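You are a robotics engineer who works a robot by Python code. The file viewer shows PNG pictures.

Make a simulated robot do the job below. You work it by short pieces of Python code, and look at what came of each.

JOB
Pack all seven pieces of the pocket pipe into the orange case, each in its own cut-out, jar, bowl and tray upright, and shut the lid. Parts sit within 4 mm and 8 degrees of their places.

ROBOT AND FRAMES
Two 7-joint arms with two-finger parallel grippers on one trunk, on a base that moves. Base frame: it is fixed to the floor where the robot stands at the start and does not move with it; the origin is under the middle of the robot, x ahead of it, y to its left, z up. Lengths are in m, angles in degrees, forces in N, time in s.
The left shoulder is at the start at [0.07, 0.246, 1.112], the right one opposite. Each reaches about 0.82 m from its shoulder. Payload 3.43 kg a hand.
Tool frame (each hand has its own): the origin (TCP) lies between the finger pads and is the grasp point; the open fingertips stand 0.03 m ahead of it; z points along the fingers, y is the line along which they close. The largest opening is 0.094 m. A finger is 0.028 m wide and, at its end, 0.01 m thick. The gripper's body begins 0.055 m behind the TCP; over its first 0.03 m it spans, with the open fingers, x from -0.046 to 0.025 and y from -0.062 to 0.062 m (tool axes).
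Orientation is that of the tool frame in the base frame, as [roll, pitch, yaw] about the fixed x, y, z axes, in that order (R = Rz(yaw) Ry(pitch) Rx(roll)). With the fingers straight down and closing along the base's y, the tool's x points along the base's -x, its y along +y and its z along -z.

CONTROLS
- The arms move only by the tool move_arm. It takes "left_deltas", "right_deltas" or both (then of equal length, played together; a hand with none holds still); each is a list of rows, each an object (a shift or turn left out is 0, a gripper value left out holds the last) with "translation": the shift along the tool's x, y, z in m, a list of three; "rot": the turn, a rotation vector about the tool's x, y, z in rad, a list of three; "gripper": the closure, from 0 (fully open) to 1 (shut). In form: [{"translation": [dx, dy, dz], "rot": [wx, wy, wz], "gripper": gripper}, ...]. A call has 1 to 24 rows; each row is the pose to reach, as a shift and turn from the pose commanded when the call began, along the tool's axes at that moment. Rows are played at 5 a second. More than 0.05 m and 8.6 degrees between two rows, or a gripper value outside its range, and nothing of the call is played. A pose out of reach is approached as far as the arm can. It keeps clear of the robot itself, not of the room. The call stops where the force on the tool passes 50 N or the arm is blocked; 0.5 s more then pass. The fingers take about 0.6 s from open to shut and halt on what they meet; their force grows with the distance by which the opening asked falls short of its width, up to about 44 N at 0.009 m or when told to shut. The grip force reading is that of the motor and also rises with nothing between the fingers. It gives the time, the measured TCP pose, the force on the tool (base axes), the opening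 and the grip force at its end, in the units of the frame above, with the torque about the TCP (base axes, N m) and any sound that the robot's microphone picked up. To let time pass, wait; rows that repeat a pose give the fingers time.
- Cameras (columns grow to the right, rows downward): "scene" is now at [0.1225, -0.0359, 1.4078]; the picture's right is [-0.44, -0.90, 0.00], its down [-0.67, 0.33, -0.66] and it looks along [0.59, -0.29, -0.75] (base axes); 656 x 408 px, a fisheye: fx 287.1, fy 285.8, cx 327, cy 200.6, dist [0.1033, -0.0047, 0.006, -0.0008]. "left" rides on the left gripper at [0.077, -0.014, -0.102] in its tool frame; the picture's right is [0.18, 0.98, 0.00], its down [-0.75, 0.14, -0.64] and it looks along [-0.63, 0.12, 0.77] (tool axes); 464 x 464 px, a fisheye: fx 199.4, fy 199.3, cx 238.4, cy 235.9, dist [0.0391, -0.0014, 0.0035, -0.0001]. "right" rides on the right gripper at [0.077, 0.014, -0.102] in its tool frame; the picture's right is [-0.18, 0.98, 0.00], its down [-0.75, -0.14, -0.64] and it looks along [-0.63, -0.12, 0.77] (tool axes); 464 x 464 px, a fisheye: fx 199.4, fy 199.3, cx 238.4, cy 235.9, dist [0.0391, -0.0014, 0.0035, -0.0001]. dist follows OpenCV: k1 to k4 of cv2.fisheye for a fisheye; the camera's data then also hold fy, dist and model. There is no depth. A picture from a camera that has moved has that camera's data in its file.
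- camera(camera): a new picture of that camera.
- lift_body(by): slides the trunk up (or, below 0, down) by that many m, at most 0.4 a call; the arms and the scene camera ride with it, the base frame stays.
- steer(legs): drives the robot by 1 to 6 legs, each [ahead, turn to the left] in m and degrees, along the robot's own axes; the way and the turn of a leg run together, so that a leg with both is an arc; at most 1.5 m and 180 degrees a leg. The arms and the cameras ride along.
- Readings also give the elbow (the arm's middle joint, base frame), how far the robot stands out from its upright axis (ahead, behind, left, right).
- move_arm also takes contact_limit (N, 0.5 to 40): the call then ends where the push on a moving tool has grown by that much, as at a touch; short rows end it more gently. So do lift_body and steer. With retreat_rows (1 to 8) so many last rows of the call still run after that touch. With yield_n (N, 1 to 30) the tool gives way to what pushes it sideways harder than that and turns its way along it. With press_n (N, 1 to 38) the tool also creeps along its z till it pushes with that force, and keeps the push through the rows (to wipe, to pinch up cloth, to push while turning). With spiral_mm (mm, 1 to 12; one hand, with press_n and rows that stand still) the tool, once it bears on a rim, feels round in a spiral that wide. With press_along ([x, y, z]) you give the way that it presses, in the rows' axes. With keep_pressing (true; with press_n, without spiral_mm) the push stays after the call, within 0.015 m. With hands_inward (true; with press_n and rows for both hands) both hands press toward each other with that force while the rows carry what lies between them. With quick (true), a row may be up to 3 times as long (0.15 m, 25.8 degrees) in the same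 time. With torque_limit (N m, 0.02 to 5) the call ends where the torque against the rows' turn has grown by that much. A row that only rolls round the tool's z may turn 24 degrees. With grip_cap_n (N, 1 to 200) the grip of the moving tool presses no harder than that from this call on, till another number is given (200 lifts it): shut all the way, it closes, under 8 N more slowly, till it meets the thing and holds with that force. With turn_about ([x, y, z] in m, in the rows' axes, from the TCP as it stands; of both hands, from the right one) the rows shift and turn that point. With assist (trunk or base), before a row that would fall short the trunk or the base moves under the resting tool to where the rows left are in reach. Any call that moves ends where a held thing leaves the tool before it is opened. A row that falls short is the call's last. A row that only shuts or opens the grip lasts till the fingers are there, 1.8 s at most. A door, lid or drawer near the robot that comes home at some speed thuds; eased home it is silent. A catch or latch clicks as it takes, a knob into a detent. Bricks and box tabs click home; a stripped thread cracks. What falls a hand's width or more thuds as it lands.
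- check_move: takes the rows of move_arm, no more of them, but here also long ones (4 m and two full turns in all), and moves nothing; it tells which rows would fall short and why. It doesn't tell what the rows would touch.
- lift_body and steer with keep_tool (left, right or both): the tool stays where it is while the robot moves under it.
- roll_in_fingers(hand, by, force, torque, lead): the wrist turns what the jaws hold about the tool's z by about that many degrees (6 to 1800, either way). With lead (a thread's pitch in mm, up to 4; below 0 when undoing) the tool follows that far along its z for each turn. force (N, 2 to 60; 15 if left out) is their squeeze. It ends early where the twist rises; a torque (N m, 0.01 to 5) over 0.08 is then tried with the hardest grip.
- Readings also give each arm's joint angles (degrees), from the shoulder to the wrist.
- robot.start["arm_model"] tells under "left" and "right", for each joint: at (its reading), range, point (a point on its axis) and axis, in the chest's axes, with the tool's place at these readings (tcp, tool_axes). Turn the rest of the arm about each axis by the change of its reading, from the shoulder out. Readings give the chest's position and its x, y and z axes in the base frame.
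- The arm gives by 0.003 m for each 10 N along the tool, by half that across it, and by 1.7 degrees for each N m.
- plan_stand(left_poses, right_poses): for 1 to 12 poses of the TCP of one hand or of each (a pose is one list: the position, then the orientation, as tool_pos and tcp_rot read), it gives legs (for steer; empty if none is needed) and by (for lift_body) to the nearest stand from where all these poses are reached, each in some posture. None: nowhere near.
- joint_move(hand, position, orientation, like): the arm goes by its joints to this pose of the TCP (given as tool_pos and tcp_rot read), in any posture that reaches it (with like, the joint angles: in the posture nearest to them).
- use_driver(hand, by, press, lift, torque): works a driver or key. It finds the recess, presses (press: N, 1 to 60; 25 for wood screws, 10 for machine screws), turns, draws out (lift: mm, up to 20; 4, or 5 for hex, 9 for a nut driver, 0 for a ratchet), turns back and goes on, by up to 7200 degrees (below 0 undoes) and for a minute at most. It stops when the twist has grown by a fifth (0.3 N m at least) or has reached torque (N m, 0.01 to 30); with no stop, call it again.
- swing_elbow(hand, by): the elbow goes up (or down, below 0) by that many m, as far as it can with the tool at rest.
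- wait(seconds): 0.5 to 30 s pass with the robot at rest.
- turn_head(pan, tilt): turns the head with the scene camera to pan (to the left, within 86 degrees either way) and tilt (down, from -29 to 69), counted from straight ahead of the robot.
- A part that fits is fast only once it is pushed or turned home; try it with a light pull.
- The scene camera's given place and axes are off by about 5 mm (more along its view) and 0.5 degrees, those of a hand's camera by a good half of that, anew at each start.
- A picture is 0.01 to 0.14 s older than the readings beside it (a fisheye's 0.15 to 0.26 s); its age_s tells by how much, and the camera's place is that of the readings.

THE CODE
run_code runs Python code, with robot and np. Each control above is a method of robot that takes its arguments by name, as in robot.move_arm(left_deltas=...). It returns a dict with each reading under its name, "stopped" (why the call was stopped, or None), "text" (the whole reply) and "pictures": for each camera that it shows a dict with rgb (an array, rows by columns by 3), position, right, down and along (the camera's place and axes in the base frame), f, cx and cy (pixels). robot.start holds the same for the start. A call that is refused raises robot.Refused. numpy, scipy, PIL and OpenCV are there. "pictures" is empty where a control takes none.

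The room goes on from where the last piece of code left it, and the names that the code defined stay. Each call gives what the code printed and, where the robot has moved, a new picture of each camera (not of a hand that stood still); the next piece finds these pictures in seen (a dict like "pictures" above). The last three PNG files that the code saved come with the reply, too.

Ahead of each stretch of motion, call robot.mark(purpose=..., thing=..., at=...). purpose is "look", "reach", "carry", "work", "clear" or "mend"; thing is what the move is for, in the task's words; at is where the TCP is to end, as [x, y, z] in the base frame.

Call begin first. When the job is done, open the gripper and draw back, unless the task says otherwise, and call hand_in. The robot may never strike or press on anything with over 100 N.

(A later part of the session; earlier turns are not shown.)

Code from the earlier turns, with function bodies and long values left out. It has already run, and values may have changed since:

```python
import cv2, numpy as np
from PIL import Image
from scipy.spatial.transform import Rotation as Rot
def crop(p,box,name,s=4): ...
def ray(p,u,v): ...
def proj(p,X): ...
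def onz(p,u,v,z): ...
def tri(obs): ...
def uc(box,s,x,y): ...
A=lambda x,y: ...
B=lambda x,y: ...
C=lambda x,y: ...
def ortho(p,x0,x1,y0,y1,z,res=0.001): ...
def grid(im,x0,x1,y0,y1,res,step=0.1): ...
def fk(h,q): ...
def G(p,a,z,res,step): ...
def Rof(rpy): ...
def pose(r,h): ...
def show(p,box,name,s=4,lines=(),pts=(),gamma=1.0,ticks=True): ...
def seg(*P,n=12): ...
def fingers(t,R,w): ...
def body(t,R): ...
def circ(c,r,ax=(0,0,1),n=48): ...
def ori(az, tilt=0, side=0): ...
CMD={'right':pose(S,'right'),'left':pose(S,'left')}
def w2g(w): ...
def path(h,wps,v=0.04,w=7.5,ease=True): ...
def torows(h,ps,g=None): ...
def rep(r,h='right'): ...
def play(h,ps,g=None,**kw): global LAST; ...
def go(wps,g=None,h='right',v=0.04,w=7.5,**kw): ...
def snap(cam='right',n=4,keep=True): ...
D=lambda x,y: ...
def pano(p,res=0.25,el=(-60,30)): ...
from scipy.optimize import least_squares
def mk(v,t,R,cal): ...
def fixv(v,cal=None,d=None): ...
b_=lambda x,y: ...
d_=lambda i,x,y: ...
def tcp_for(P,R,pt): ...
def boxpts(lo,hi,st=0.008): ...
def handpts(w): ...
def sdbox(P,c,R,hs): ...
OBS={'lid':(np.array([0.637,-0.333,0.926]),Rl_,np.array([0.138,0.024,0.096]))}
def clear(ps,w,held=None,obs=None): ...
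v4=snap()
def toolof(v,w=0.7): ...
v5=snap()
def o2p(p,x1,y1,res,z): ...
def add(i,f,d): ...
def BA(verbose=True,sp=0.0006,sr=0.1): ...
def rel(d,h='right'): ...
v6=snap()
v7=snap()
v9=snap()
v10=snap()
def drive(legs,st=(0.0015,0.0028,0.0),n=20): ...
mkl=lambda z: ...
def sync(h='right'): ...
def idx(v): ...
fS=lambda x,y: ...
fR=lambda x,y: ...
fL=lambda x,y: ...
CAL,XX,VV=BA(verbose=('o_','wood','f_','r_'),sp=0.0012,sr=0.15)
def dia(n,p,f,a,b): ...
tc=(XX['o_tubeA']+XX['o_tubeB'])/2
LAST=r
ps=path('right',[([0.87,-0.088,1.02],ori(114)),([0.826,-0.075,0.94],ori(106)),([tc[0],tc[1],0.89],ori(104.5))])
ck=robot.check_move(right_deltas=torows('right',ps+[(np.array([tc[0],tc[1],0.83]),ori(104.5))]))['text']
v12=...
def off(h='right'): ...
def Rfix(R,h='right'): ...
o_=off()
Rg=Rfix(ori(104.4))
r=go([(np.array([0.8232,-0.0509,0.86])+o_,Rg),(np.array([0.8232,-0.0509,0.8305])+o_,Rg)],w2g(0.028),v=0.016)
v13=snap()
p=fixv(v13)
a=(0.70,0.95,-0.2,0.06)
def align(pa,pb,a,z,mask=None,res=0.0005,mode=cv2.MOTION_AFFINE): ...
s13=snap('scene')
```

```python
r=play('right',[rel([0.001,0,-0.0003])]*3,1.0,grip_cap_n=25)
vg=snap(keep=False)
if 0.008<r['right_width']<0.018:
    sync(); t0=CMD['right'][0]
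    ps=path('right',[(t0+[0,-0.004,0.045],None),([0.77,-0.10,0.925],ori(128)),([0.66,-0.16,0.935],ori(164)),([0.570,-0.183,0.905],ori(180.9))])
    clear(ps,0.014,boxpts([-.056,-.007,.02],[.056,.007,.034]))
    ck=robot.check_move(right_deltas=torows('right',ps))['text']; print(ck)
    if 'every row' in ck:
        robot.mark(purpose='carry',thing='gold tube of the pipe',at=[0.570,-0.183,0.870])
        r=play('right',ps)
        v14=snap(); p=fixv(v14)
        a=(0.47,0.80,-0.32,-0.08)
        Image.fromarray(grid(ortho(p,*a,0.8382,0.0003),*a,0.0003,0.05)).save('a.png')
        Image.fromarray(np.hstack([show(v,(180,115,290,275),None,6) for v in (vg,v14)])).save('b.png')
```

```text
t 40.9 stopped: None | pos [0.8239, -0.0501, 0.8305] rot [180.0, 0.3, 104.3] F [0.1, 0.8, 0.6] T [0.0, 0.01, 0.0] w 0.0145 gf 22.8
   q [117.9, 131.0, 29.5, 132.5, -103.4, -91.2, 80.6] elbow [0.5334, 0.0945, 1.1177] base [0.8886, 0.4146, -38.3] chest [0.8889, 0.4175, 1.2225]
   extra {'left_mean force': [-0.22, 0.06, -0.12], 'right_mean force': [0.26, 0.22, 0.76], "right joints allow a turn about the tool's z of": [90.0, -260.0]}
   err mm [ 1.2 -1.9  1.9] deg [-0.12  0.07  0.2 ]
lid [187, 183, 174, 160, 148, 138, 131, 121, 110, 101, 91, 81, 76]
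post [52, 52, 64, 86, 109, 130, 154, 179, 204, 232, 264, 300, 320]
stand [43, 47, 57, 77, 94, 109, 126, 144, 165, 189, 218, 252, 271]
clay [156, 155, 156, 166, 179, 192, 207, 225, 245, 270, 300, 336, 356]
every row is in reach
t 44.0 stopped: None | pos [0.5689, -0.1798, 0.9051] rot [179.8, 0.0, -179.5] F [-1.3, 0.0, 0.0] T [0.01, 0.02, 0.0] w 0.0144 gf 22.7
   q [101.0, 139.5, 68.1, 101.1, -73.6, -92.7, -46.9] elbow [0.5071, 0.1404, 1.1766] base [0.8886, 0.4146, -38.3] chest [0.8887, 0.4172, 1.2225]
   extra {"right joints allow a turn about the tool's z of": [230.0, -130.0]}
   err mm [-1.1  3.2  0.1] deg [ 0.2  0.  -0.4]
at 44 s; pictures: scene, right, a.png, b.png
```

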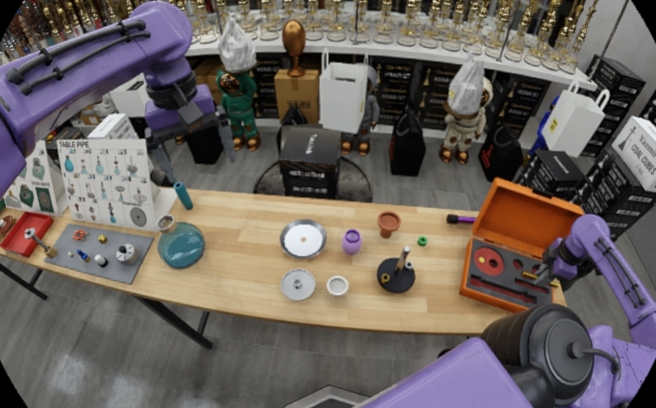

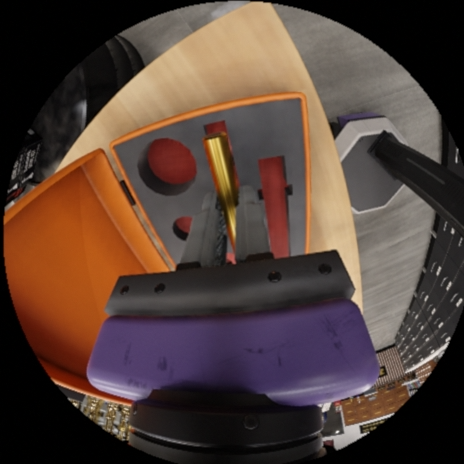

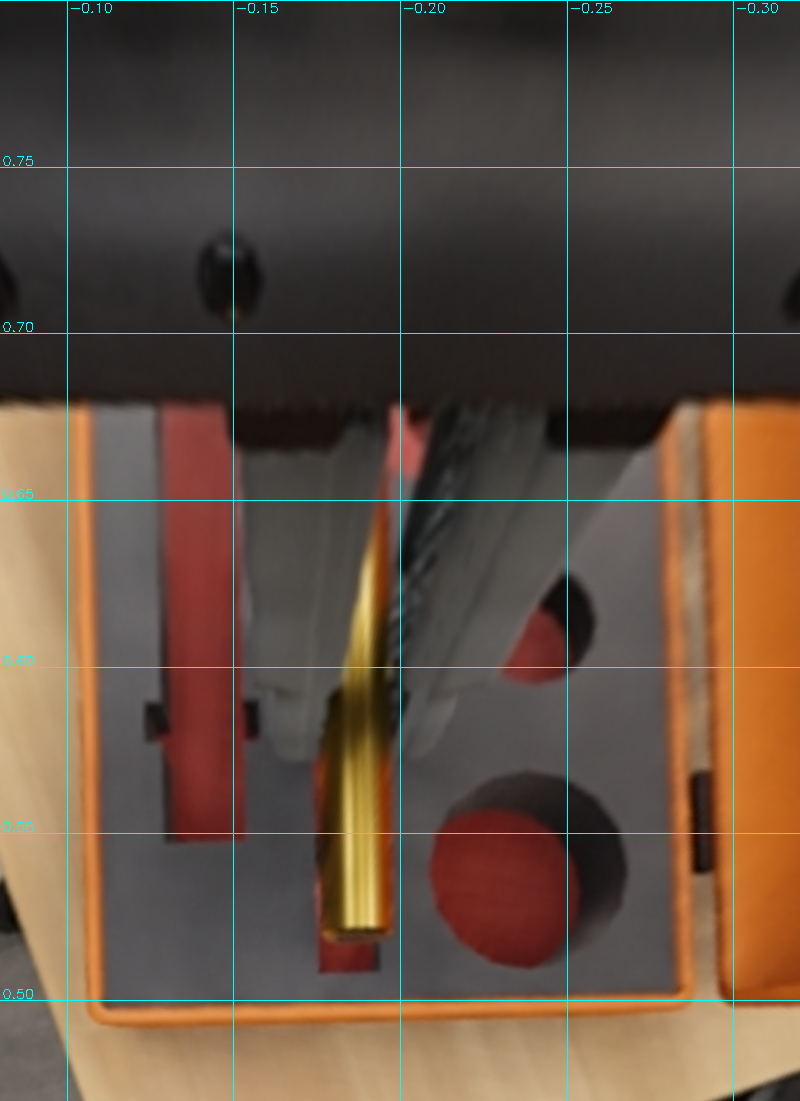

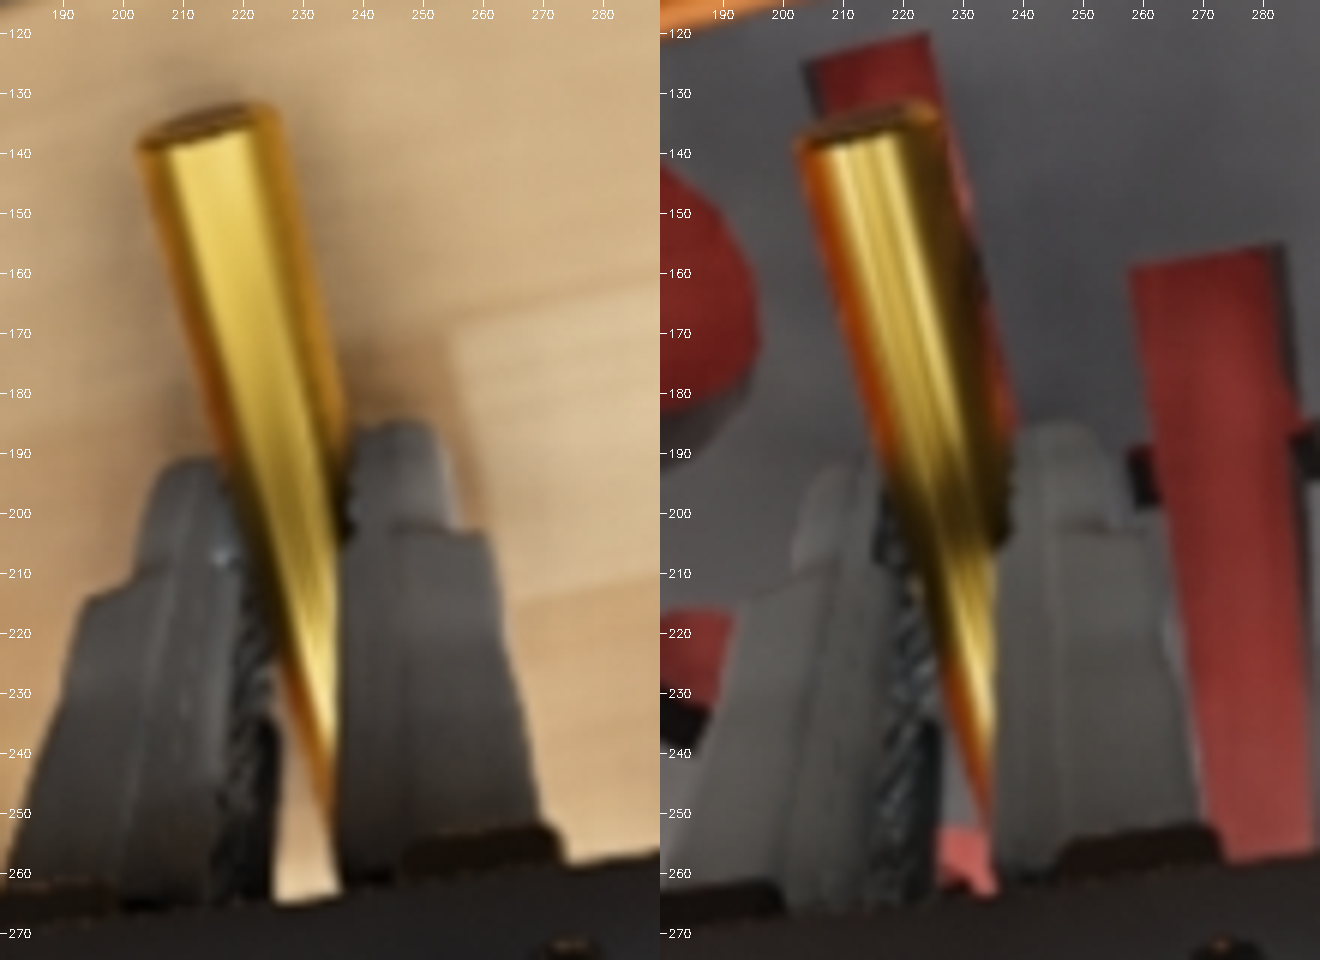

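```python
from scipy import ndimage as ndi
C0=np.array([0.63,-0.19,0.8382]); PHI=0.87; RC=Rot.from_euler('z',PHI,degrees=True).as_matrix()
toC=lambda X:(np.asarray(X)-C0)@RC
toW=lambda X:np.asarray(X)@RC.T+C0
def redpts(v):
    im=v['rgb'].astype(float); R_,G_,B_=im[...,0],im[...,1],im[...,2]
    q=ndi.gaussian_filter(R_-(G_+B_)/2,0.6)
    core=(q>28)&(np.abs(G_-B_)<0.17*q)&(q>0.35*R_); core=ndi.binary_opening(core,iterations=2)
    bad=ndi.binary_dilation(((G_-B_)>np.maximum(0.3*q,14))|((B_-G_)>22),iterations=4)
    ref=ndi.maximum_filter(q,7); f=q-0.5*ref; ok=ndi.binary_dilation(core,iterations=3)&~bad&(ndi.minimum_filter(q,7)<0.2*ref)
    P=[]
    for dy,dx in((0,1),(1,0)):
        a_=f[:f.shape[0]-dy,:f.shape[1]-dx]; b_=f[dy:,dx:]; m=(a_*b_<0)&ok[dy:,dx:]
        y,x=np.nonzero(m); t=a_[m]/(a_[m]-b_[m]); P.append(np.c_[x+dx*t,y+dy*t])
    P=np.vstack(P); return P[np.hypot(P[:,0]-v['cx'],P[:,1]-v['cy'])<226]
def camrays(v,P):
    x=(P[:,0]-v['cx'])/v['f']; y=(P[:,1]-v['cy'])/v['fy']; td=np.hypot(x,y); k=v['dist']; th=td.copy()
    for _ in range(20): th-=(th*(1+k[0]*th**2+k[1]*th**4+k[2]*th**6+k[3]*th**8)-td)/(1+3*k[0]*th**2+5*k[1]*th**4+7*k[2]*th**6+9*k[3]*th**8)
    s=np.sin(th)/np.maximum(td,1e-9); return np.c_[x*s,y*s,np.cos(th)]
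c=lambda n:toC(XX[n])
M=dict(a0=c('f_stNL')[0],a1=c('f_hubFL')[0],a2=c('f_hubNL')[0],a3=c('f_notchFR')[0]-0.012,a4=c('f_notchFR')[0],ys=(c('f_stNL')[1]+c('f_stNR')[1])/2,w1=.012,w2=.017,d1=.017,
 b0=c('f_s2NL')[0],b1=c('f_s2FL')[0],yt=(c('f_s2NL')[1]+c('f_s2NR')[1])/2,wt=.009,d2=.009,jx=c('f_jar')[0],jy=c('f_jar')[1],jr=.0295,d3=.032,bx=c('f_bowl')[0],by=c('f_bowl')[1],br=.018,d4=.019,
 tx=toC([0.7055,-0.218,0])[0],ty=toC([0.7055,-0.218,0])[1],tr=.0465,d5=.0065)
def sdr(P,x0,x1,y,w): return np.maximum(np.maximum(x0-P[:,0],P[:,0]-x1),np.abs(P[:,1]-y)-w)
def shapes(m):
    return {'stem':(lambda P:np.minimum(np.minimum(sdr(P,m['a0'],m['a1'],m['ys'],m['w1']),sdr(P,m['a2'],m['a1'],m['ys'],m['w2'])),sdr(P,m['a3'],m['a4'],m['ys'],m['w2'])),m['d1']),
     'tube':(lambda P:sdr(P,m['b0'],m['b1'],m['yt'],m['wt']),m['d2']),'jar':(lambda P:np.hypot(P[:,0]-m['jx'],P[:,1]-m['jy'])-m['jr'],m['d3']),
     'bowl':(lambda P:np.hypot(P[:,0]-m['bx'],P[:,1]-m['by'])-m['br'],m['d4']),'tray':(lambda P:np.hypot(P[:,0]-m['tx'],P[:,1]-m['ty'])-m['tr'],m['d5'])}
def redres(p,cr,m,use=None):
    d=(cr@np.array([p['right'],p['down'],p['along']]))@RC; o=toC(p['position']); d=d/np.maximum(-d[:,2:3],1e-3)
    top=o+d*o[2]
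    return np.min([np.maximum(f(top),f(top+d*dep)) for k,(f,dep) in shapes(m).items() if use is None or k in use],0)
def locate(v,use=None,verbose=True,sr=0.2):
    cr=camrays(v,redpts(v)); t,R=toolof(v); d=np.zeros(6); sg=np.r_[[0.003]*3,[np.radians(sr)]*3]
    V=lambda d:mk(v,t+d[:3],Rot.from_rotvec(d[3:]).as_matrix()@R,CAL)
    for th,fs in((0.008,1.0),(0.003,0.4),(0.0012,0.25)):
        k=np.abs(redres(V(d),cr,M,use))<th
        def f(d):
            e=redres(V(d),cr[k],M,use)/0.0012
            return np.r_[np.sign(e)*fs*np.sqrt(np.log1p((e/fs)**2)),d/sg]
        o=least_squares(f,d,x_scale=0.001); d=o.x
    if verbose: print('locate: n',k.sum(),'/',len(k),'rms mm %.2f'%(np.std(redres(V(d),cr[k],M,use))*1e3),'d mm',np.round(d[:3]*1e3,1),'deg',np.round(np.degrees(d[3:]),2),'sd',np.round(np.sqrt(np.diag(np.linalg.inv(o.jac.T@o.jac)))[:3]*1e3,2))
    p=V(d); p['cr']=cr[k]; return p
def fitM(vs):
    keys=list(M); ps_=[locate(v) for v in vs]
    def f(x):
        m=dict(zip(keys,x)); d=x[len(keys):].reshape(-1,6); out=[(x[:len(keys)]-x0[:len(keys)])/0.002]
        for p,v,di in zip(ps_,vs,d):
            t,R=p['tool']; t=t+di[:3]; R=Rot.from_rotvec(di[3:]).as_matrix()@R; tm,Rm=toolof(v)
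            out+=[redres(mk(v,t,R,CAL),p['cr'],m)/0.0012,(t-tm)/0.0015,Rot.from_matrix(R@Rm.T).as_rotvec()/np.radians(0.15)]
        return np.concatenate(out)
    x0=np.r_[[M[k] for k in keys],np.zeros(6*len(vs))]
    o=least_squares(f,x0,x_scale=0.001,max_nfev=15); M.update(dict(zip(keys,o.x)))
for _ in range(2): fitM([v4,v5,v6,v7,v9,v10,v14]); print({k:round(float(v)*1e3,1) for k,v in M.items()})
p14=locate(v14); print(toC(p14['tool'][0]),Rot.from_matrix(RC.T@p14['tool'][1]).as_euler('xyz',degrees=True))
print('v9 (fingers on recess floor)',toC(locate(v9)['tool'][0]))
pt=mk(v14,np.zeros(3),np.eye(3),CAL)
for z in (0.025,0.026,0.027): print(onz(pt,*uc((180,115),6,204,123),z))
def outlines(dz=0):
    m=M; R_=lambda x0,x1,y,w:toW(seg([x0,y-w,dz],[x1,y-w,dz],[x1,y+w,dz],[x0,y+w,dz],[x0,y-w,dz]))
    return [R_(m['a0'],m['a1'],m['ys'],m['w1']),R_(m['a2'],m['a1'],m['ys'],m['w2']),R_(m['a3'],m['a4'],m['ys'],m['w2']),R_(m['b0'],m['b1'],m['yt'],m['wt'])]+[toW(circ([m[k+'x'],m[k+'y'],dz],m[k+'r'])) for k in 'jbt']
show(p14,(110,85,320,275),'a.png',5,outlines())
```

```text
locate: n 871 / 1089 rms mm 0.44 d mm [-2.  -0.4  2.4] deg [0.23 0.15 0.39] sd [0.37 0.37 0.26]
locate: n 915 / 1243 rms mm 0.42 d mm [ 1.   0.2 -2.4] deg [ 0.37 -0.06  0.18] sd [0.21 0.22 0.21]
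locate: n 963 / 1316 rms mm 0.43 d mm [ 1.1 -0.2 -0.8] deg [ 0.46 -0.07  0.11] sd [0.16 0.17 0.18]
locate: n 979 / 1299 rms mm 0.40 d mm [ 1.1  0.4 -2.3] deg [ 0.37 -0.11  0.16] sd [0.14 0.15 0.16]
locate: n 933 / 1261 rms mm 0.39 d mm [ 1.3 -0.4 -1.8] deg [ 0.39 -0.01  0.17] sd [0.14 0.14 0.18]
locate: n 1054 / 1227 rms mm 0.44 d mm [ 2.2  1.2 -1.9] deg [ 0.1  -0.07  0.17] sd [0.44 0.48 0.24]
locate: n 481 / 631 rms mm 0.46 d mm [ 3.   1.4 -3.9] deg [ 0.08  0.06 -0.26] sd [0.29 0.27 0.41]
{'a0': -78.5, 'a1': 124.4, 'a2': 92.5, 'a3': -48.1, 'a4': -36.3, 'ys': 51.3, 'w1': 12.3, 'w2': 17.0, 'd1': 18.1, 'b0': -119.4, 'b1': -5.9, 'yt': 9.0, 'wt': 9.1, 'd2': 9.9, 'jx': -89.9, 'jy': -46.1, 'jr': 30.0, 'd3': 30.9, 'bx': -14.9, 'by': -49.8, 'br': 18.7, 'd4': 18.3, 'tx': 75.3, 'ty': -29.4, 'tr': 47.6, 'd5': 7.5}
locate: n 932 / 1089 rms mm 0.24 d mm [-2.9 -0.6  3.5] deg [0.02 0.15 0.33] sd [0.29 0.3  0.2 ]
locate: n 1014 / 1243 rms mm 0.22 d mm [-0.  -0.1 -1.9] deg [ 0.16 -0.05  0.09] sd [0.17 0.19 0.16]
locate: n 1076 / 1316 rms mm 0.20 d mm [ 0.  -0.6 -0.5] deg [ 0.23 -0.09  0.02] sd [0.13 0.14 0.14]
locate: n 1104 / 1299 rms mm 0.20 d mm [-0.   0.  -2.1] deg [ 0.15 -0.18  0.05] sd [0.12 0.13 0.14]
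locate: n 1082 / 1261 rms mm 0.23 d mm [ 0.3 -0.7 -1.9] deg [ 0.19 -0.11  0.03] sd [0.11 0.12 0.15]
locate: n 1149 / 1227 rms mm 0.31 d mm [ 1.2  0.9 -0.3] deg [ 0.03 -0.14  0.05] sd [0.36 0.4  0.21]
locate: n 522 / 631 rms mm 0.37 d mm [ 2.2  1.1 -1.2] deg [ 0.04  0.01 -0.41] sd [0.26 0.24 0.35]
{'a0': -78.8, 'a1': 124.5, 'a2': 92.2, 'a3': -47.9, 'a4': -36.3, 'ys': 51.2, 'w1': 12.3, 'w2': 17.1, 'd1': 18.6, 'b0': -118.8, 'b1': -6.1, 'yt': 8.8, 'wt': 9.1, 'd2': 10.3, 'jx': -89.7, 'jy': -46.0, 'jr': 29.7, 'd3': 28.5, 'bx': -15.1, 'by': -49.7, 'br': 18.5, 'd4': 16.4, 'tx': 75.3, 'ty': -29.5, 'tr': 47.9, 'd5': 7.7}
locate: n 532 / 631 rms mm 0.27 d mm [ 2.5  1.  -0.4] deg [-0.05 -0.03 -0.45] sd [0.25 0.23 0.33]
[-0.0586  0.0117  0.0664] [179.8323   0.0259 179.2077]
locate: n 1080 / 1261 rms mm 0.19 d mm [ 0.1 -0.7 -1.7] deg [ 0.01 -0.08  0.11] sd [0.11 0.12 0.14]
v9 (fingers on recess floor) [ 0.0917 -0.0298  0.0247]
[ 0.0566 -0.0003  0.025 ]
[ 0.0564 -0.0004  0.026 ]
[ 0.0563 -0.0006  0.027 ]
at 44 s; pictures: a.png
```

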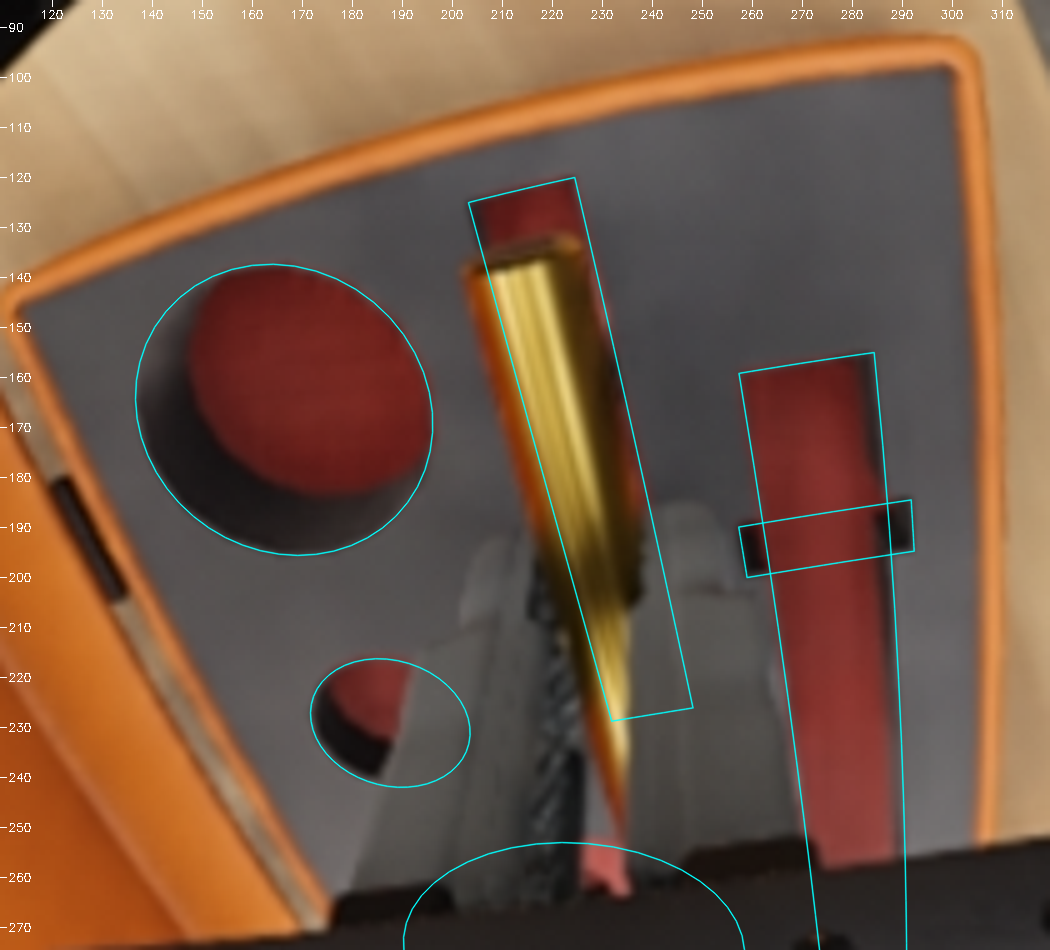

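```python
def where(p):
    t,R=p['tool']; print('  tool in case mm',np.round(toC(t)*1e3,1),np.round(Rot.from_matrix(RC.T@R).as_euler('xyz',degrees=True),2)); return toC(t)
def toward(p,Xc,Rc=None):
    t,R=p['tool']; t0,R0=CMD['right']
    return (t0+R0@R.T@(toW(Xc)-t), R0 if Rc is None else R0@R.T@RC@Rc)
tg=np.array([-0.0609,0.0090,0.0])
r=go([toward(p14,tg+[0,0,0.05],ori(180)),toward(p14,tg+[0,0,0.037],ori(180))],v=0.012)
v15=snap(); p=locate(v15); X=where(p)
show(p,(110,85,320,275),'a.png',5,outlines())
if np.abs(X-tg)[:2].max()<0.0008:
    r=go([toward(p,tg+[0,0,0.0305])],v=0.003,contact_limit=3)
    v16=snap(); p=locate(v16); X=where(p); show(p,(110,85,320,275),'b.png',5)
```

```text
t 45.3 stopped: None | pos [0.5651, -0.1842, 0.874] rot [-179.9, 0.0, -178.5] F [0.4, 0.4, -0.4] T [-0.01, 0.07, 0.04] w 0.0144 gf 22.6
   q [100.5, 137.1, 63.2, 97.6, -76.0, -85.0, -51.3] elbow [0.5088, 0.1317, 1.1752] base [0.8886, 0.4146, -38.3] chest [0.8888, 0.4172, 1.2225]
   extra {"right joints allow a turn about the tool's z of": [230.0, -120.0]}
   err mm [-2.6  1.6 -1.6] deg [ 0.07 -0.03 -0.19]
locate: n 431 / 481 rms mm 0.25 d mm [-1.5  0.2 -0.9] deg [0.02 0.08 0.13] sd [0.21 0.18 0.3 ]
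  tool in case mm [-66.3   7.3  35. ] [-179.91   -0.04 -179.22]
at 45 s; pictures: scene, right, a.png
```

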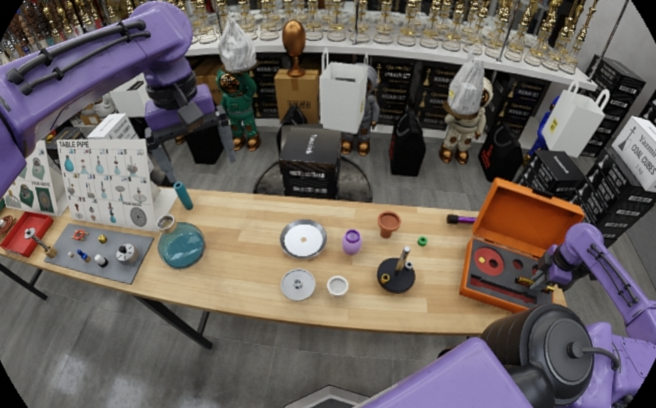

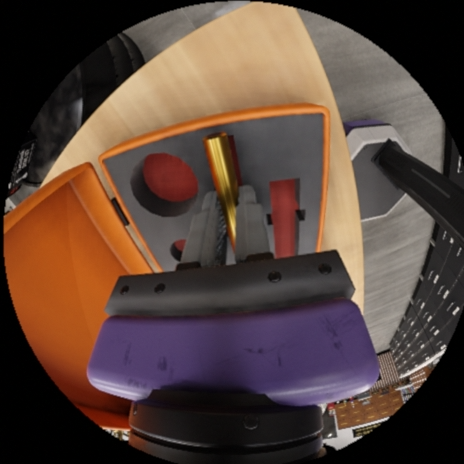

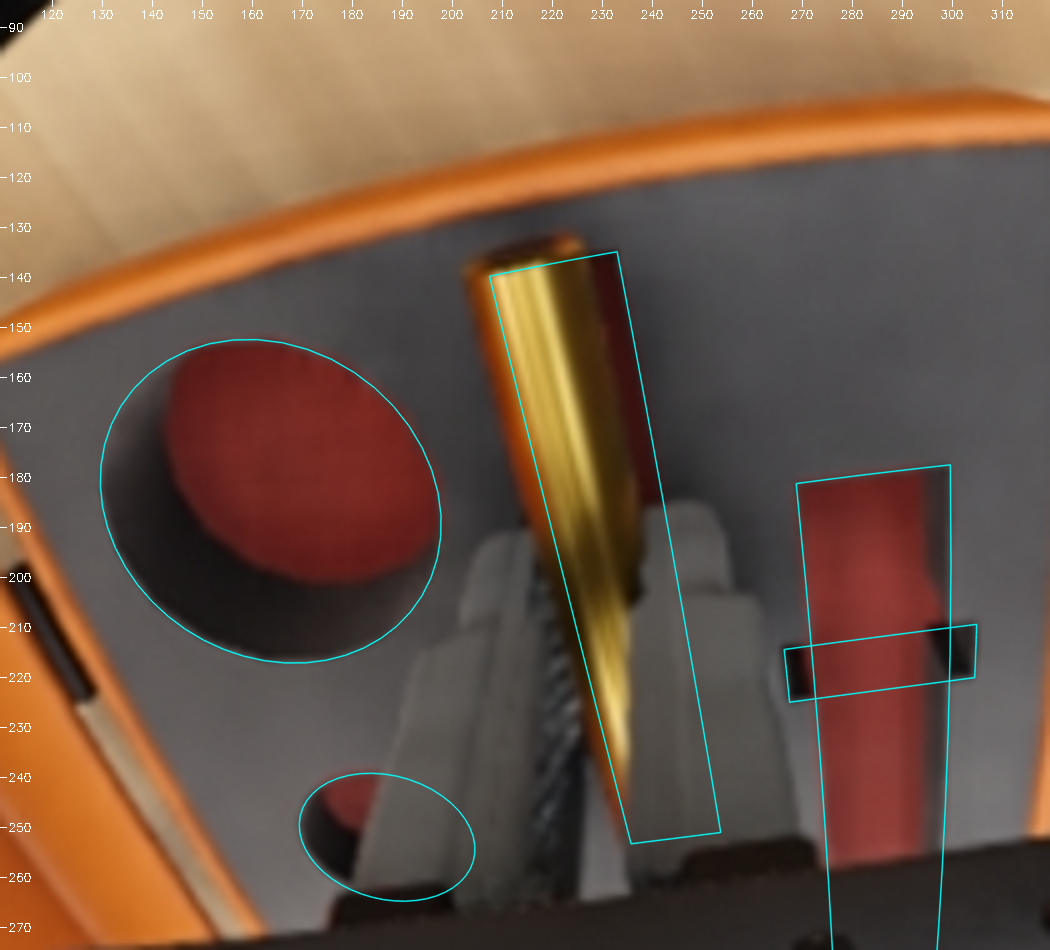

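```python
def servo(tg,Rc,p=None,tol=(0.0008,0.0008),n=3,use=None,gain=0.9,ytol=0.6):
    for i in range(n+1):
        if p is None: p=locate(snap(),use)
        X=where(p); e=tg-X; ye=np.degrees(Rot.from_matrix(RC@Rc@p['tool'][1].T).as_rotvec()[2])
        ok=(np.abs(e[:2])<tol).all() and abs(ye)<ytol
        if ok or i==n: return ok,p
        play('right',[toward(p,X+gain*e,Rc if abs(ye)>0.6*ytol else None)]); p=None
ok,p=servo(tg+[0,0,0.0362],ori(180),p,n=2)
show(p,(110,85,320,275),'a.png',5,outlines())
if ok:
    r=go([rel([0,0,0.0303-toC(p['tool'][0])[2]])],v=0.003,contact_limit=3)
    v16=snap(); p=locate(v16); X=where(p); show(p,(110,85,320,275),'b.png',5)
```

```text
tool in case mm [-66.3   7.3  35. ] [-179.91   -0.04 -179.22]
t 45.9 stopped: None | pos [0.5711, -0.1824, 0.8755] rot [-179.9, 0.0, -179.0] F [0.5, 0.0, 0.0] T [-0.01, 0.0, -0.03] w 0.0144 gf 22.9
   q [100.1, 137.0, 63.2, 98.5, -76.1, -84.9, -49.9] elbow [0.5079, 0.1286, 1.1747] base [0.8886, 0.4146, -38.3] chest [0.889, 0.4173, 1.2225]
   extra {"right joints allow a turn about the tool's z of": [230.0, -120.0]}
   err mm [-1.5  1.8 -1.2] deg [-0.03  0.01  0.09]
locate: n 459 / 512 rms mm 0.25 d mm [-2.5 -0.4 -1.2] deg [0.03 0.06 0.12] sd [0.2  0.18 0.29]
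  tool in case mm [-61.6   7.9  35.8] [-179.96   -0.04 -179.75]
t 46.5 stopped: None | pos [0.5698, -0.1818, 0.8777] rot [-179.9, 0.0, -178.8] F [-0.1, 0.2, -0.3] T [-0.01, -0.03, 0.03] w 0.0144 gf 23.0
   q [99.9, 137.2, 63.4, 98.9, -76.1, -85.0, -49.8] elbow [0.5068, 0.1292, 1.1764] base [0.8886, 0.4146, -38.3] chest [0.8889, 0.4173, 1.2225]
   extra {"right joints allow a turn about the tool's z of": [230.0, -120.0]}
   err mm [-3.4  1.5  0.6] deg [-0.03  0.01  0.29]
locate: n 477 / 534 rms mm 0.24 d mm [-0.8 -1.1 -2.9] deg [ 0.04  0.07 -0.02] sd [0.2  0.18 0.28]
  tool in case mm [-60.8   8.2  36.1] [-179.9    -0.05 -179.7 ]
at 46 s; pictures: scene, right, a.png
```

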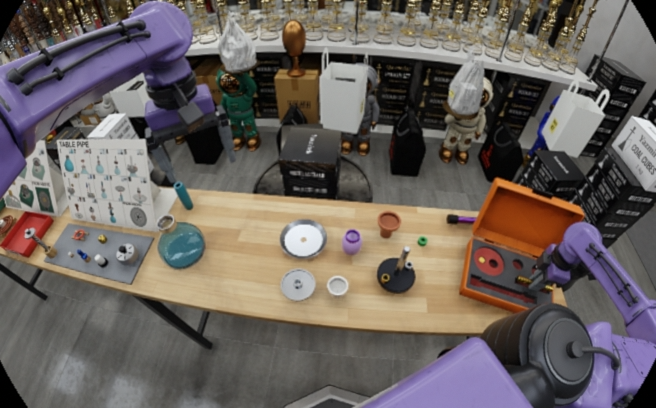

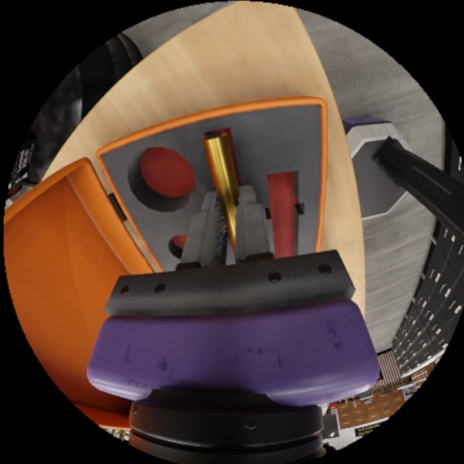

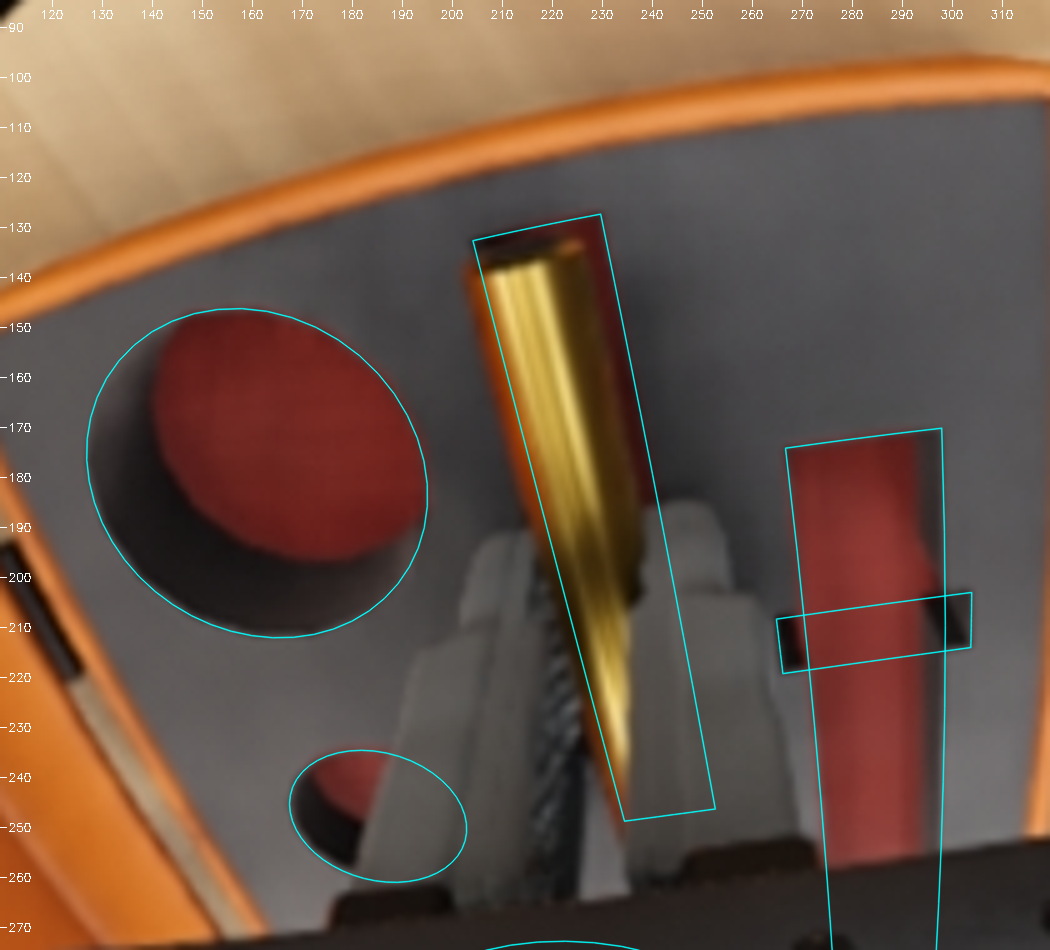

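```python
r=play('right',[rel([0,0.0008,-0.002]),rel([0,0.0008,-0.004]),rel([0,0.0008,-0.0058])],contact_limit=3)
v16=snap(); p=locate(v16); X=where(p); show(p,(110,85,320,275),'b.png',5,outlines())
```

```text
t 47.6 stopped: None | pos [0.5712, -0.1801, 0.8685] rot [-180.0, 0.1, -179.0] F [0.9, -0.1, 0.7] T [0.02, -0.02, -0.01] w 0.0144 gf 22.7
   q [100.2, 137.1, 62.3, 98.7, -76.8, -84.0, -50.0] elbow [0.509, 0.1283, 1.1744] base [0.8886, 0.4146, -38.3] chest [0.8888, 0.4172, 1.2225]
   extra {"right joints allow a turn about the tool's z of": [230.0, -120.0]}
   err mm [-2.   2.4 -2.8] deg [ 0.08 -0.09  0.09]
locate: n 487 / 541 rms mm 0.26 d mm [-1.  -0.5  1. ] deg [-0.    0.08  0.11] sd [0.19 0.17 0.28]
  tool in case mm [-59.6  10.1  31.6] [-179.97    0.04 -179.72]
at 48 s; pictures: scene, right, b.png
```

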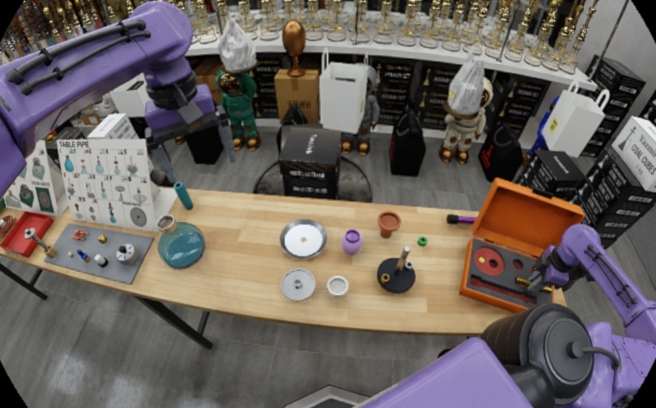

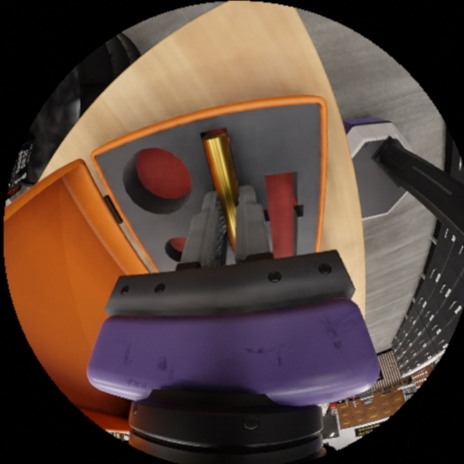

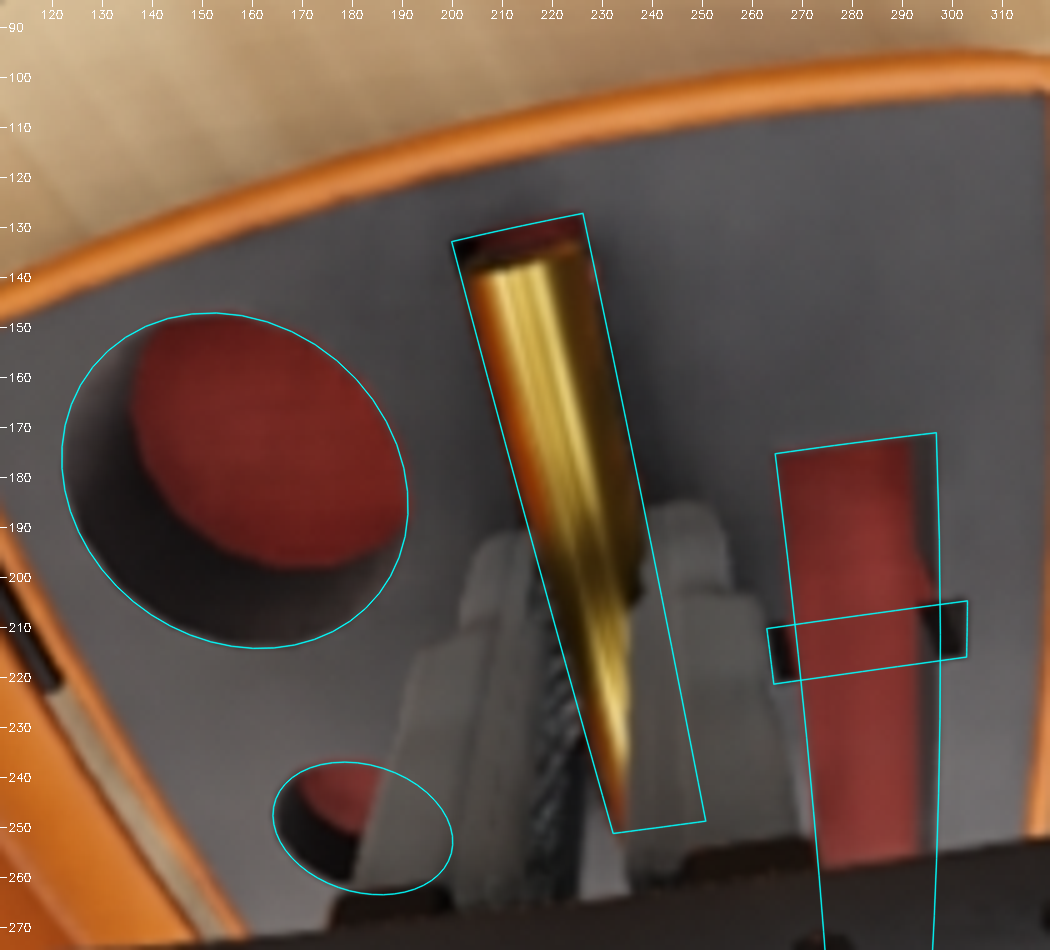

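```python
r=play('right',[rel([-0.0015,-0.0005,-0.0012])],contact_limit=3)
p=locate(snap()); X=where(p)
if abs(X[0]-tg[0])<0.0013 and abs(X[1]-tg[1])<0.002:
    robot.mark(purpose='clear',thing='gold tube of the pipe',at=(CMD['right'][0]+[0.02,0.01,0.09]).tolist())
    r=play('right',[rel([0,0,0]),rel([0,0,0.0005])]+path('right',[rel([0,0,0.03]),rel([0.02,0.01,0.09])]),w2g(0.036))
    v17=snap(); p=locate(v17,use=('stem','jar','bowl','tray')); show(p,(130,70,320,240),'a.png',6)
```

```text
t 48.0 stopped: None | pos [0.5716, -0.1811, 0.8696] rot [-180.0, 0.1, -179.0] F [-0.1, 0.2, -0.3] T [0.02, -0.01, 0.01] w 0.0144 gf 22.8
   q [100.3, 137.0, 62.3, 98.4, -76.6, -84.0, -50.1] elbow [0.509, 0.1283, 1.1744] base [0.8886, 0.4146, -38.3] chest [0.889, 0.4174, 1.2226]
   extra {"right joints allow a turn about the tool's z of": [230.0, -120.0]}
   err mm [-0.1  1.9 -0.5] deg [ 0.08 -0.09  0.09]
locate: n 482 / 534 rms mm 0.25 d mm [-1.2  0.7 -0.9] deg [-0.    0.09  0.13] sd [0.19 0.17 0.28]
  tool in case mm [-59.7  10.3  30.6] [-179.98    0.03 -179.75]
t 49.9 stopped: None | pos [0.5896, -0.1701, 0.9587] rot [-180.0, 0.1, -179.5] F [-0.4, 0.8, -0.5] T [-0.02, -0.03, 0.02] w 0.0366 gf 0.0
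   q [91.2, 140.8, 77.8, 109.3, -66.0, -95.1, -41.2] elbow [0.5044, 0.1466, 1.2091] base [0.8886, 0.4146, -38.3] chest [0.8882, 0.4188, 1.2231]
   extra {"right joints allow a turn about the tool's z of": [310.0, -140.0]}
   err mm [-2.1  2.9 -1.4] deg [ 0.08 -0.09 -0.41]
locate: n 510 / 631 rms mm 0.29 d mm [-2.3 -1.9 -3.3] deg [-0.02  0.19  0.07] sd [0.29 0.36 0.34]
at 50 s; pictures: scene, right, a.png
```

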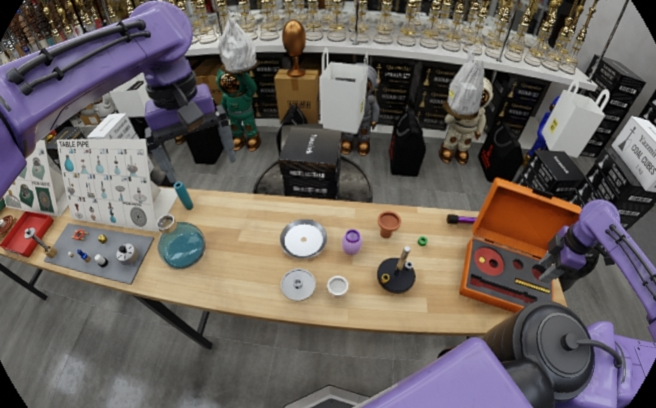

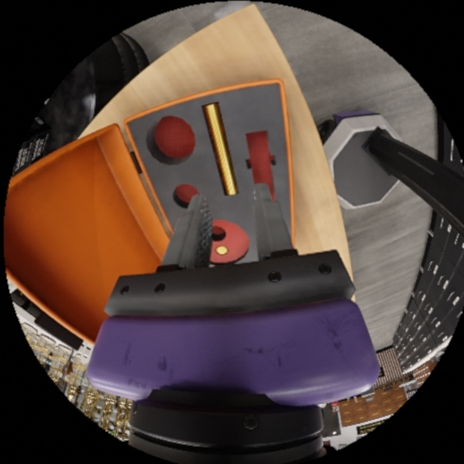

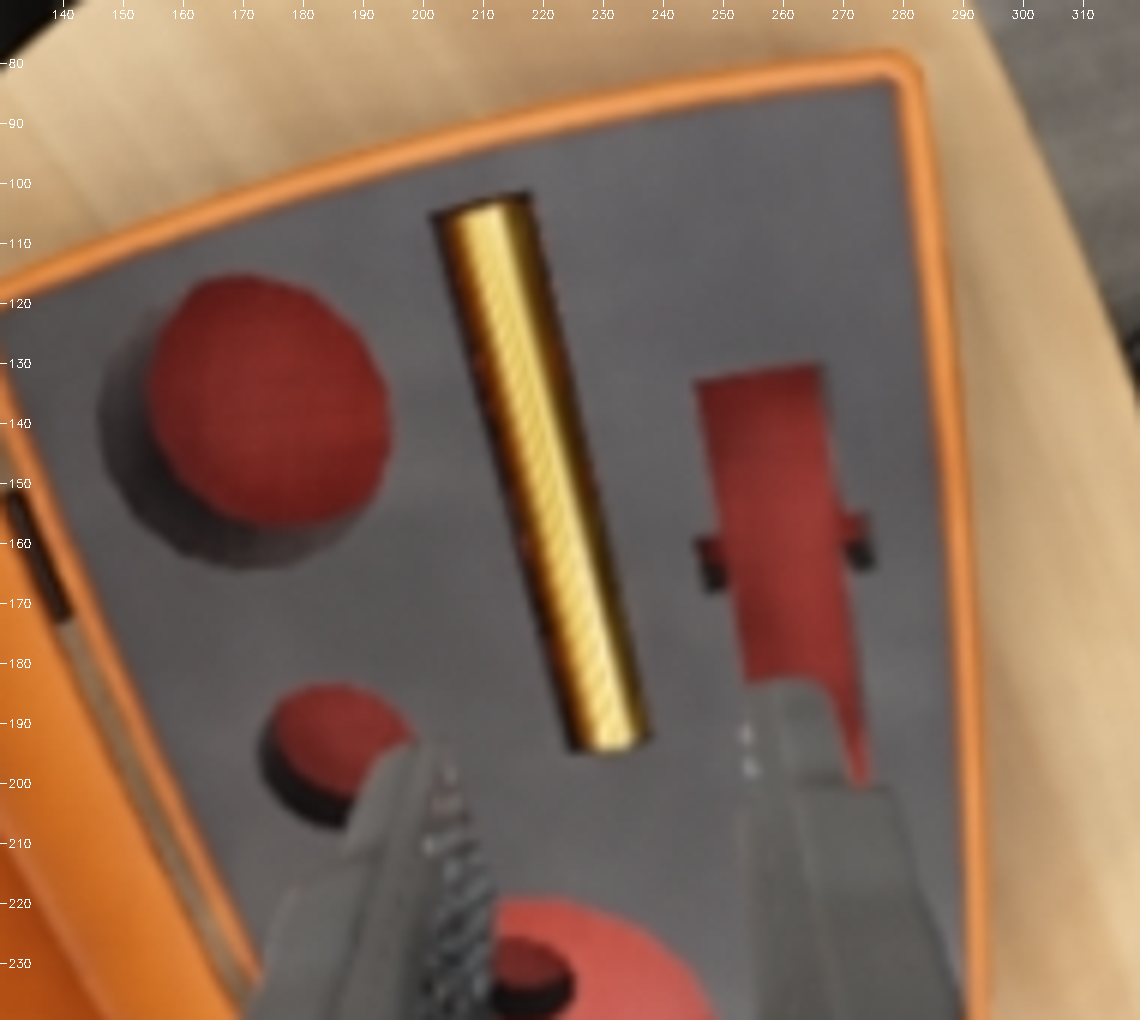

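```python
OBS['case']=(np.array([0.633,-0.193,0.82]),RC,np.array([0.137,0.091,0.023]))
def checked(ps,extra=()):
    ps2=list(ps)+list(extra)
    if len(ps2)>24: ps2=[ps2[i] for i in np.round(np.linspace(0,len(ps2)-1,24)).astype(int)]
    ck=robot.check_move(right_deltas=torows('right',ps2))['text']; print(len(ps),ck); return 'every row' in ck
sync()
G0=np.array([0.904,-0.229,0.812])
ps=path('right',[([0.78,-0.20,0.95],ori(155)),([G0[0]-0.008,G0[1],0.915],ori(137)),([G0[0],G0[1],0.88],ori(135))]); clear(ps,0.042)
if checked(ps,[(np.array([G0[0],G0[1],0.835]),ori(135))]):
    robot.mark(purpose='reach',thing='green ring of the pipe',at=[G0[0],G0[1],0.835])
    r=play('right',ps,w2g(0.042))
    v18=snap(); p=fixv(v18)
    a=(0.86,0.95,-0.275,-0.185)
    Image.fromarray(np.hstack([grid(ortho(p,*a,z,0.00015),*a,0.00015,0.01) for z in (0.797,0.812)])).save('a.png')
p9=locate(v6); a=(0.655,0.745,-0.265,-0.175)
Image.fromarray(grid(ortho(p9,*a,0.8382-M['d5'],0.00015),*a,0.00015,0.01)).save('b.png')
```

```text
lid [98, 91, 84, 76, 68, 64, 73, 85, 93, 93]
post [289, 250, 215, 184, 150, 122, 105, 88, 82, 82]
stand [280, 240, 202, 166, 133, 107, 89, 77, 68, 63]
clay [358, 320, 281, 240, 200, 159, 113, 73, 50, 42]
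case [85, 84, 83, 81, 78, 74, 81, 97, 102, 100]
10 every row is in reach
t 52.4 stopped: None | pos [0.9047, -0.2282, 0.8804] rot [-179.9, -0.3, 135.2] F [-0.3, -0.4, 0.2] T [0.0, 0.03, 0.03] w 0.0425 gf 0.1
   q [80.7, 87.0, 74.5, 98.7, -72.6, -77.9, 41.1] elbow [0.6455, -0.0683, 1.2103] base [0.8886, 0.4146, -38.3] chest [0.8875, 0.4179, 1.2245]
   extra {"right joints allow a turn about the tool's z of": [130.0, -210.0]}
   err mm [0.7 0.8 0.4] deg [0.14 0.28 0.2 ]
locate: n 1075 / 1316 rms mm 0.18 d mm [-0.2 -0.5 -0.3] deg [ 0.07 -0.05  0.09] sd [0.13 0.14 0.14]
at 52 s; pictures: scene, right, a.png, b.png
```

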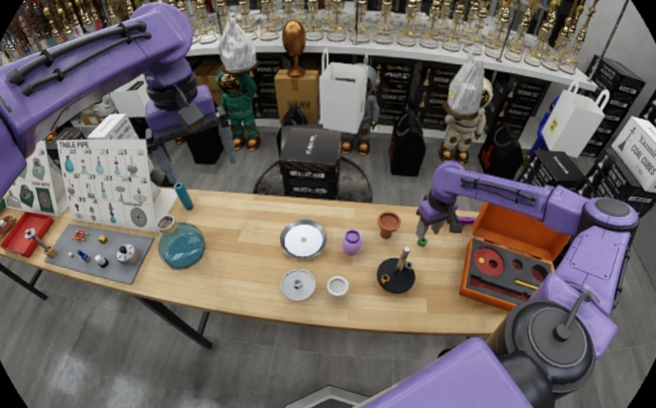

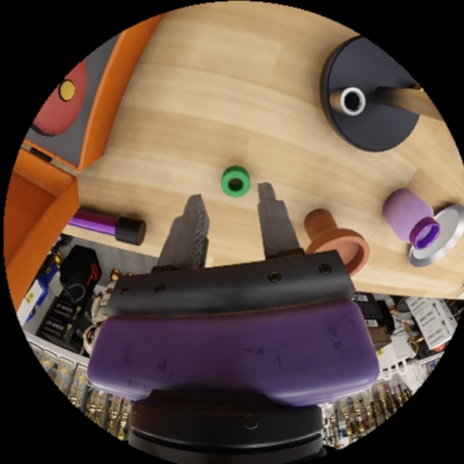

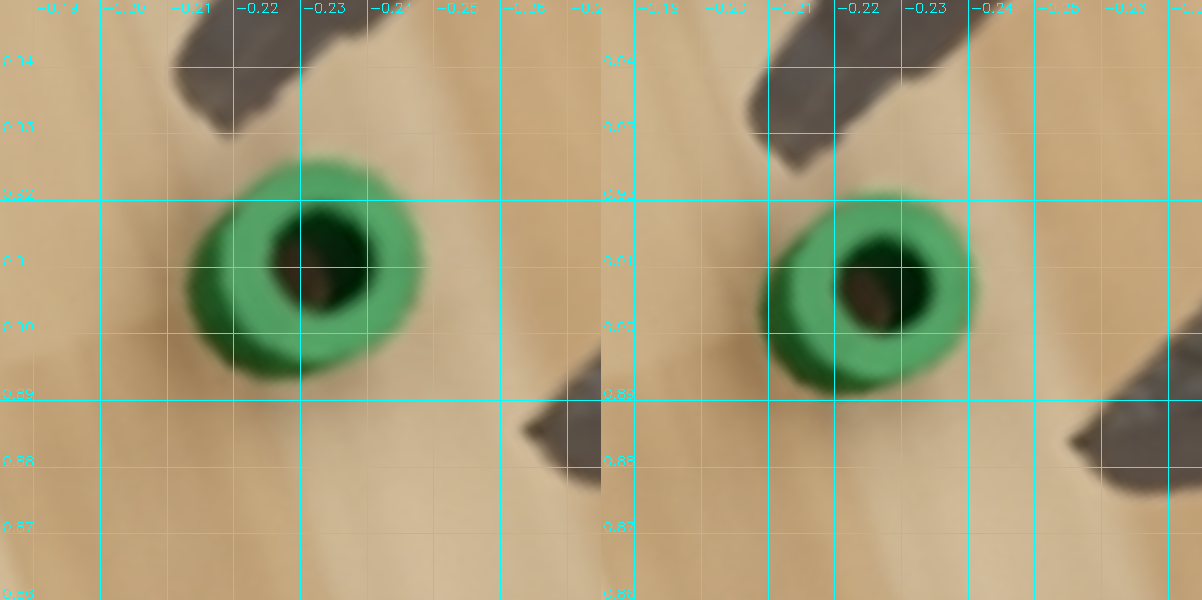

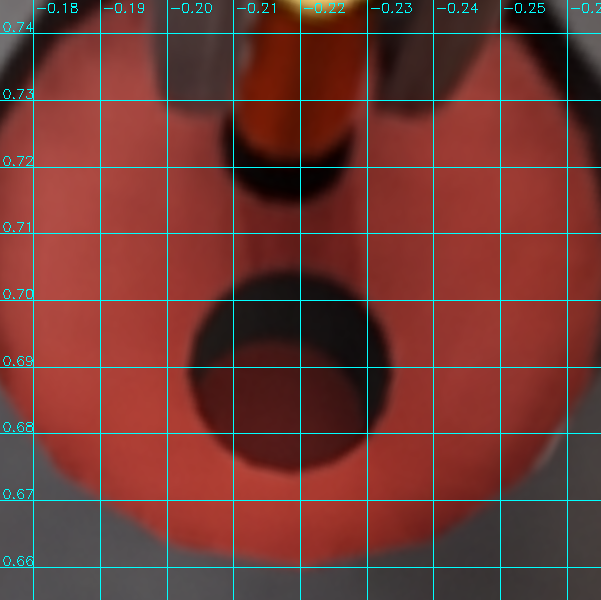

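```python
HB=toC([0.6892,-0.21865,0.8382-M['d5']])
o_=off()
r=go([(np.array([0.9066,-0.2268,0.855])+o_,None),(np.array([0.9066,-0.2268,0.836])+o_,None)],v=0.015)
v19=snap(); p=fixv(v19)
a=(0.86,0.95,-0.275,-0.185)
Image.fromarray(np.hstack([grid(ortho(p,*a,z,0.00015),*a,0.00015,0.01) for z in (0.797,0.813)])).save('a.png')
print(align(fixv(v18),p,(0.80,1.05,-0.33,-0.08),0.797),toolof(v19)[0])
```

```text
t 53.7 stopped: None | pos [0.9058, -0.229, 0.8349] rot [-179.9, -0.2, 135.3] F [0.4, 0.3, 1.1] T [-0.01, 0.0, 0.01] w 0.0425 gf 0.1
   q [77.6, 82.7, 70.8, 94.1, -75.4, -69.3, 38.4] elbow [0.6617, -0.0767, 1.2003] base [0.8886, 0.4146, -38.3] chest [0.8875, 0.4181, 1.2245]
   extra {"right joints allow a turn about the tool's z of": [130.0, -210.0]}
   err mm [-0.1 -1.4 -0.7] deg [0.07 0.21 0.3 ]
(array([-2.639 ,  0.2679, -0.1355, -0.828 ]), np.float32(-0.94869125)) [ 0.906  -0.2285  0.8354]
at 54 s; pictures: scene, right, a.png
```

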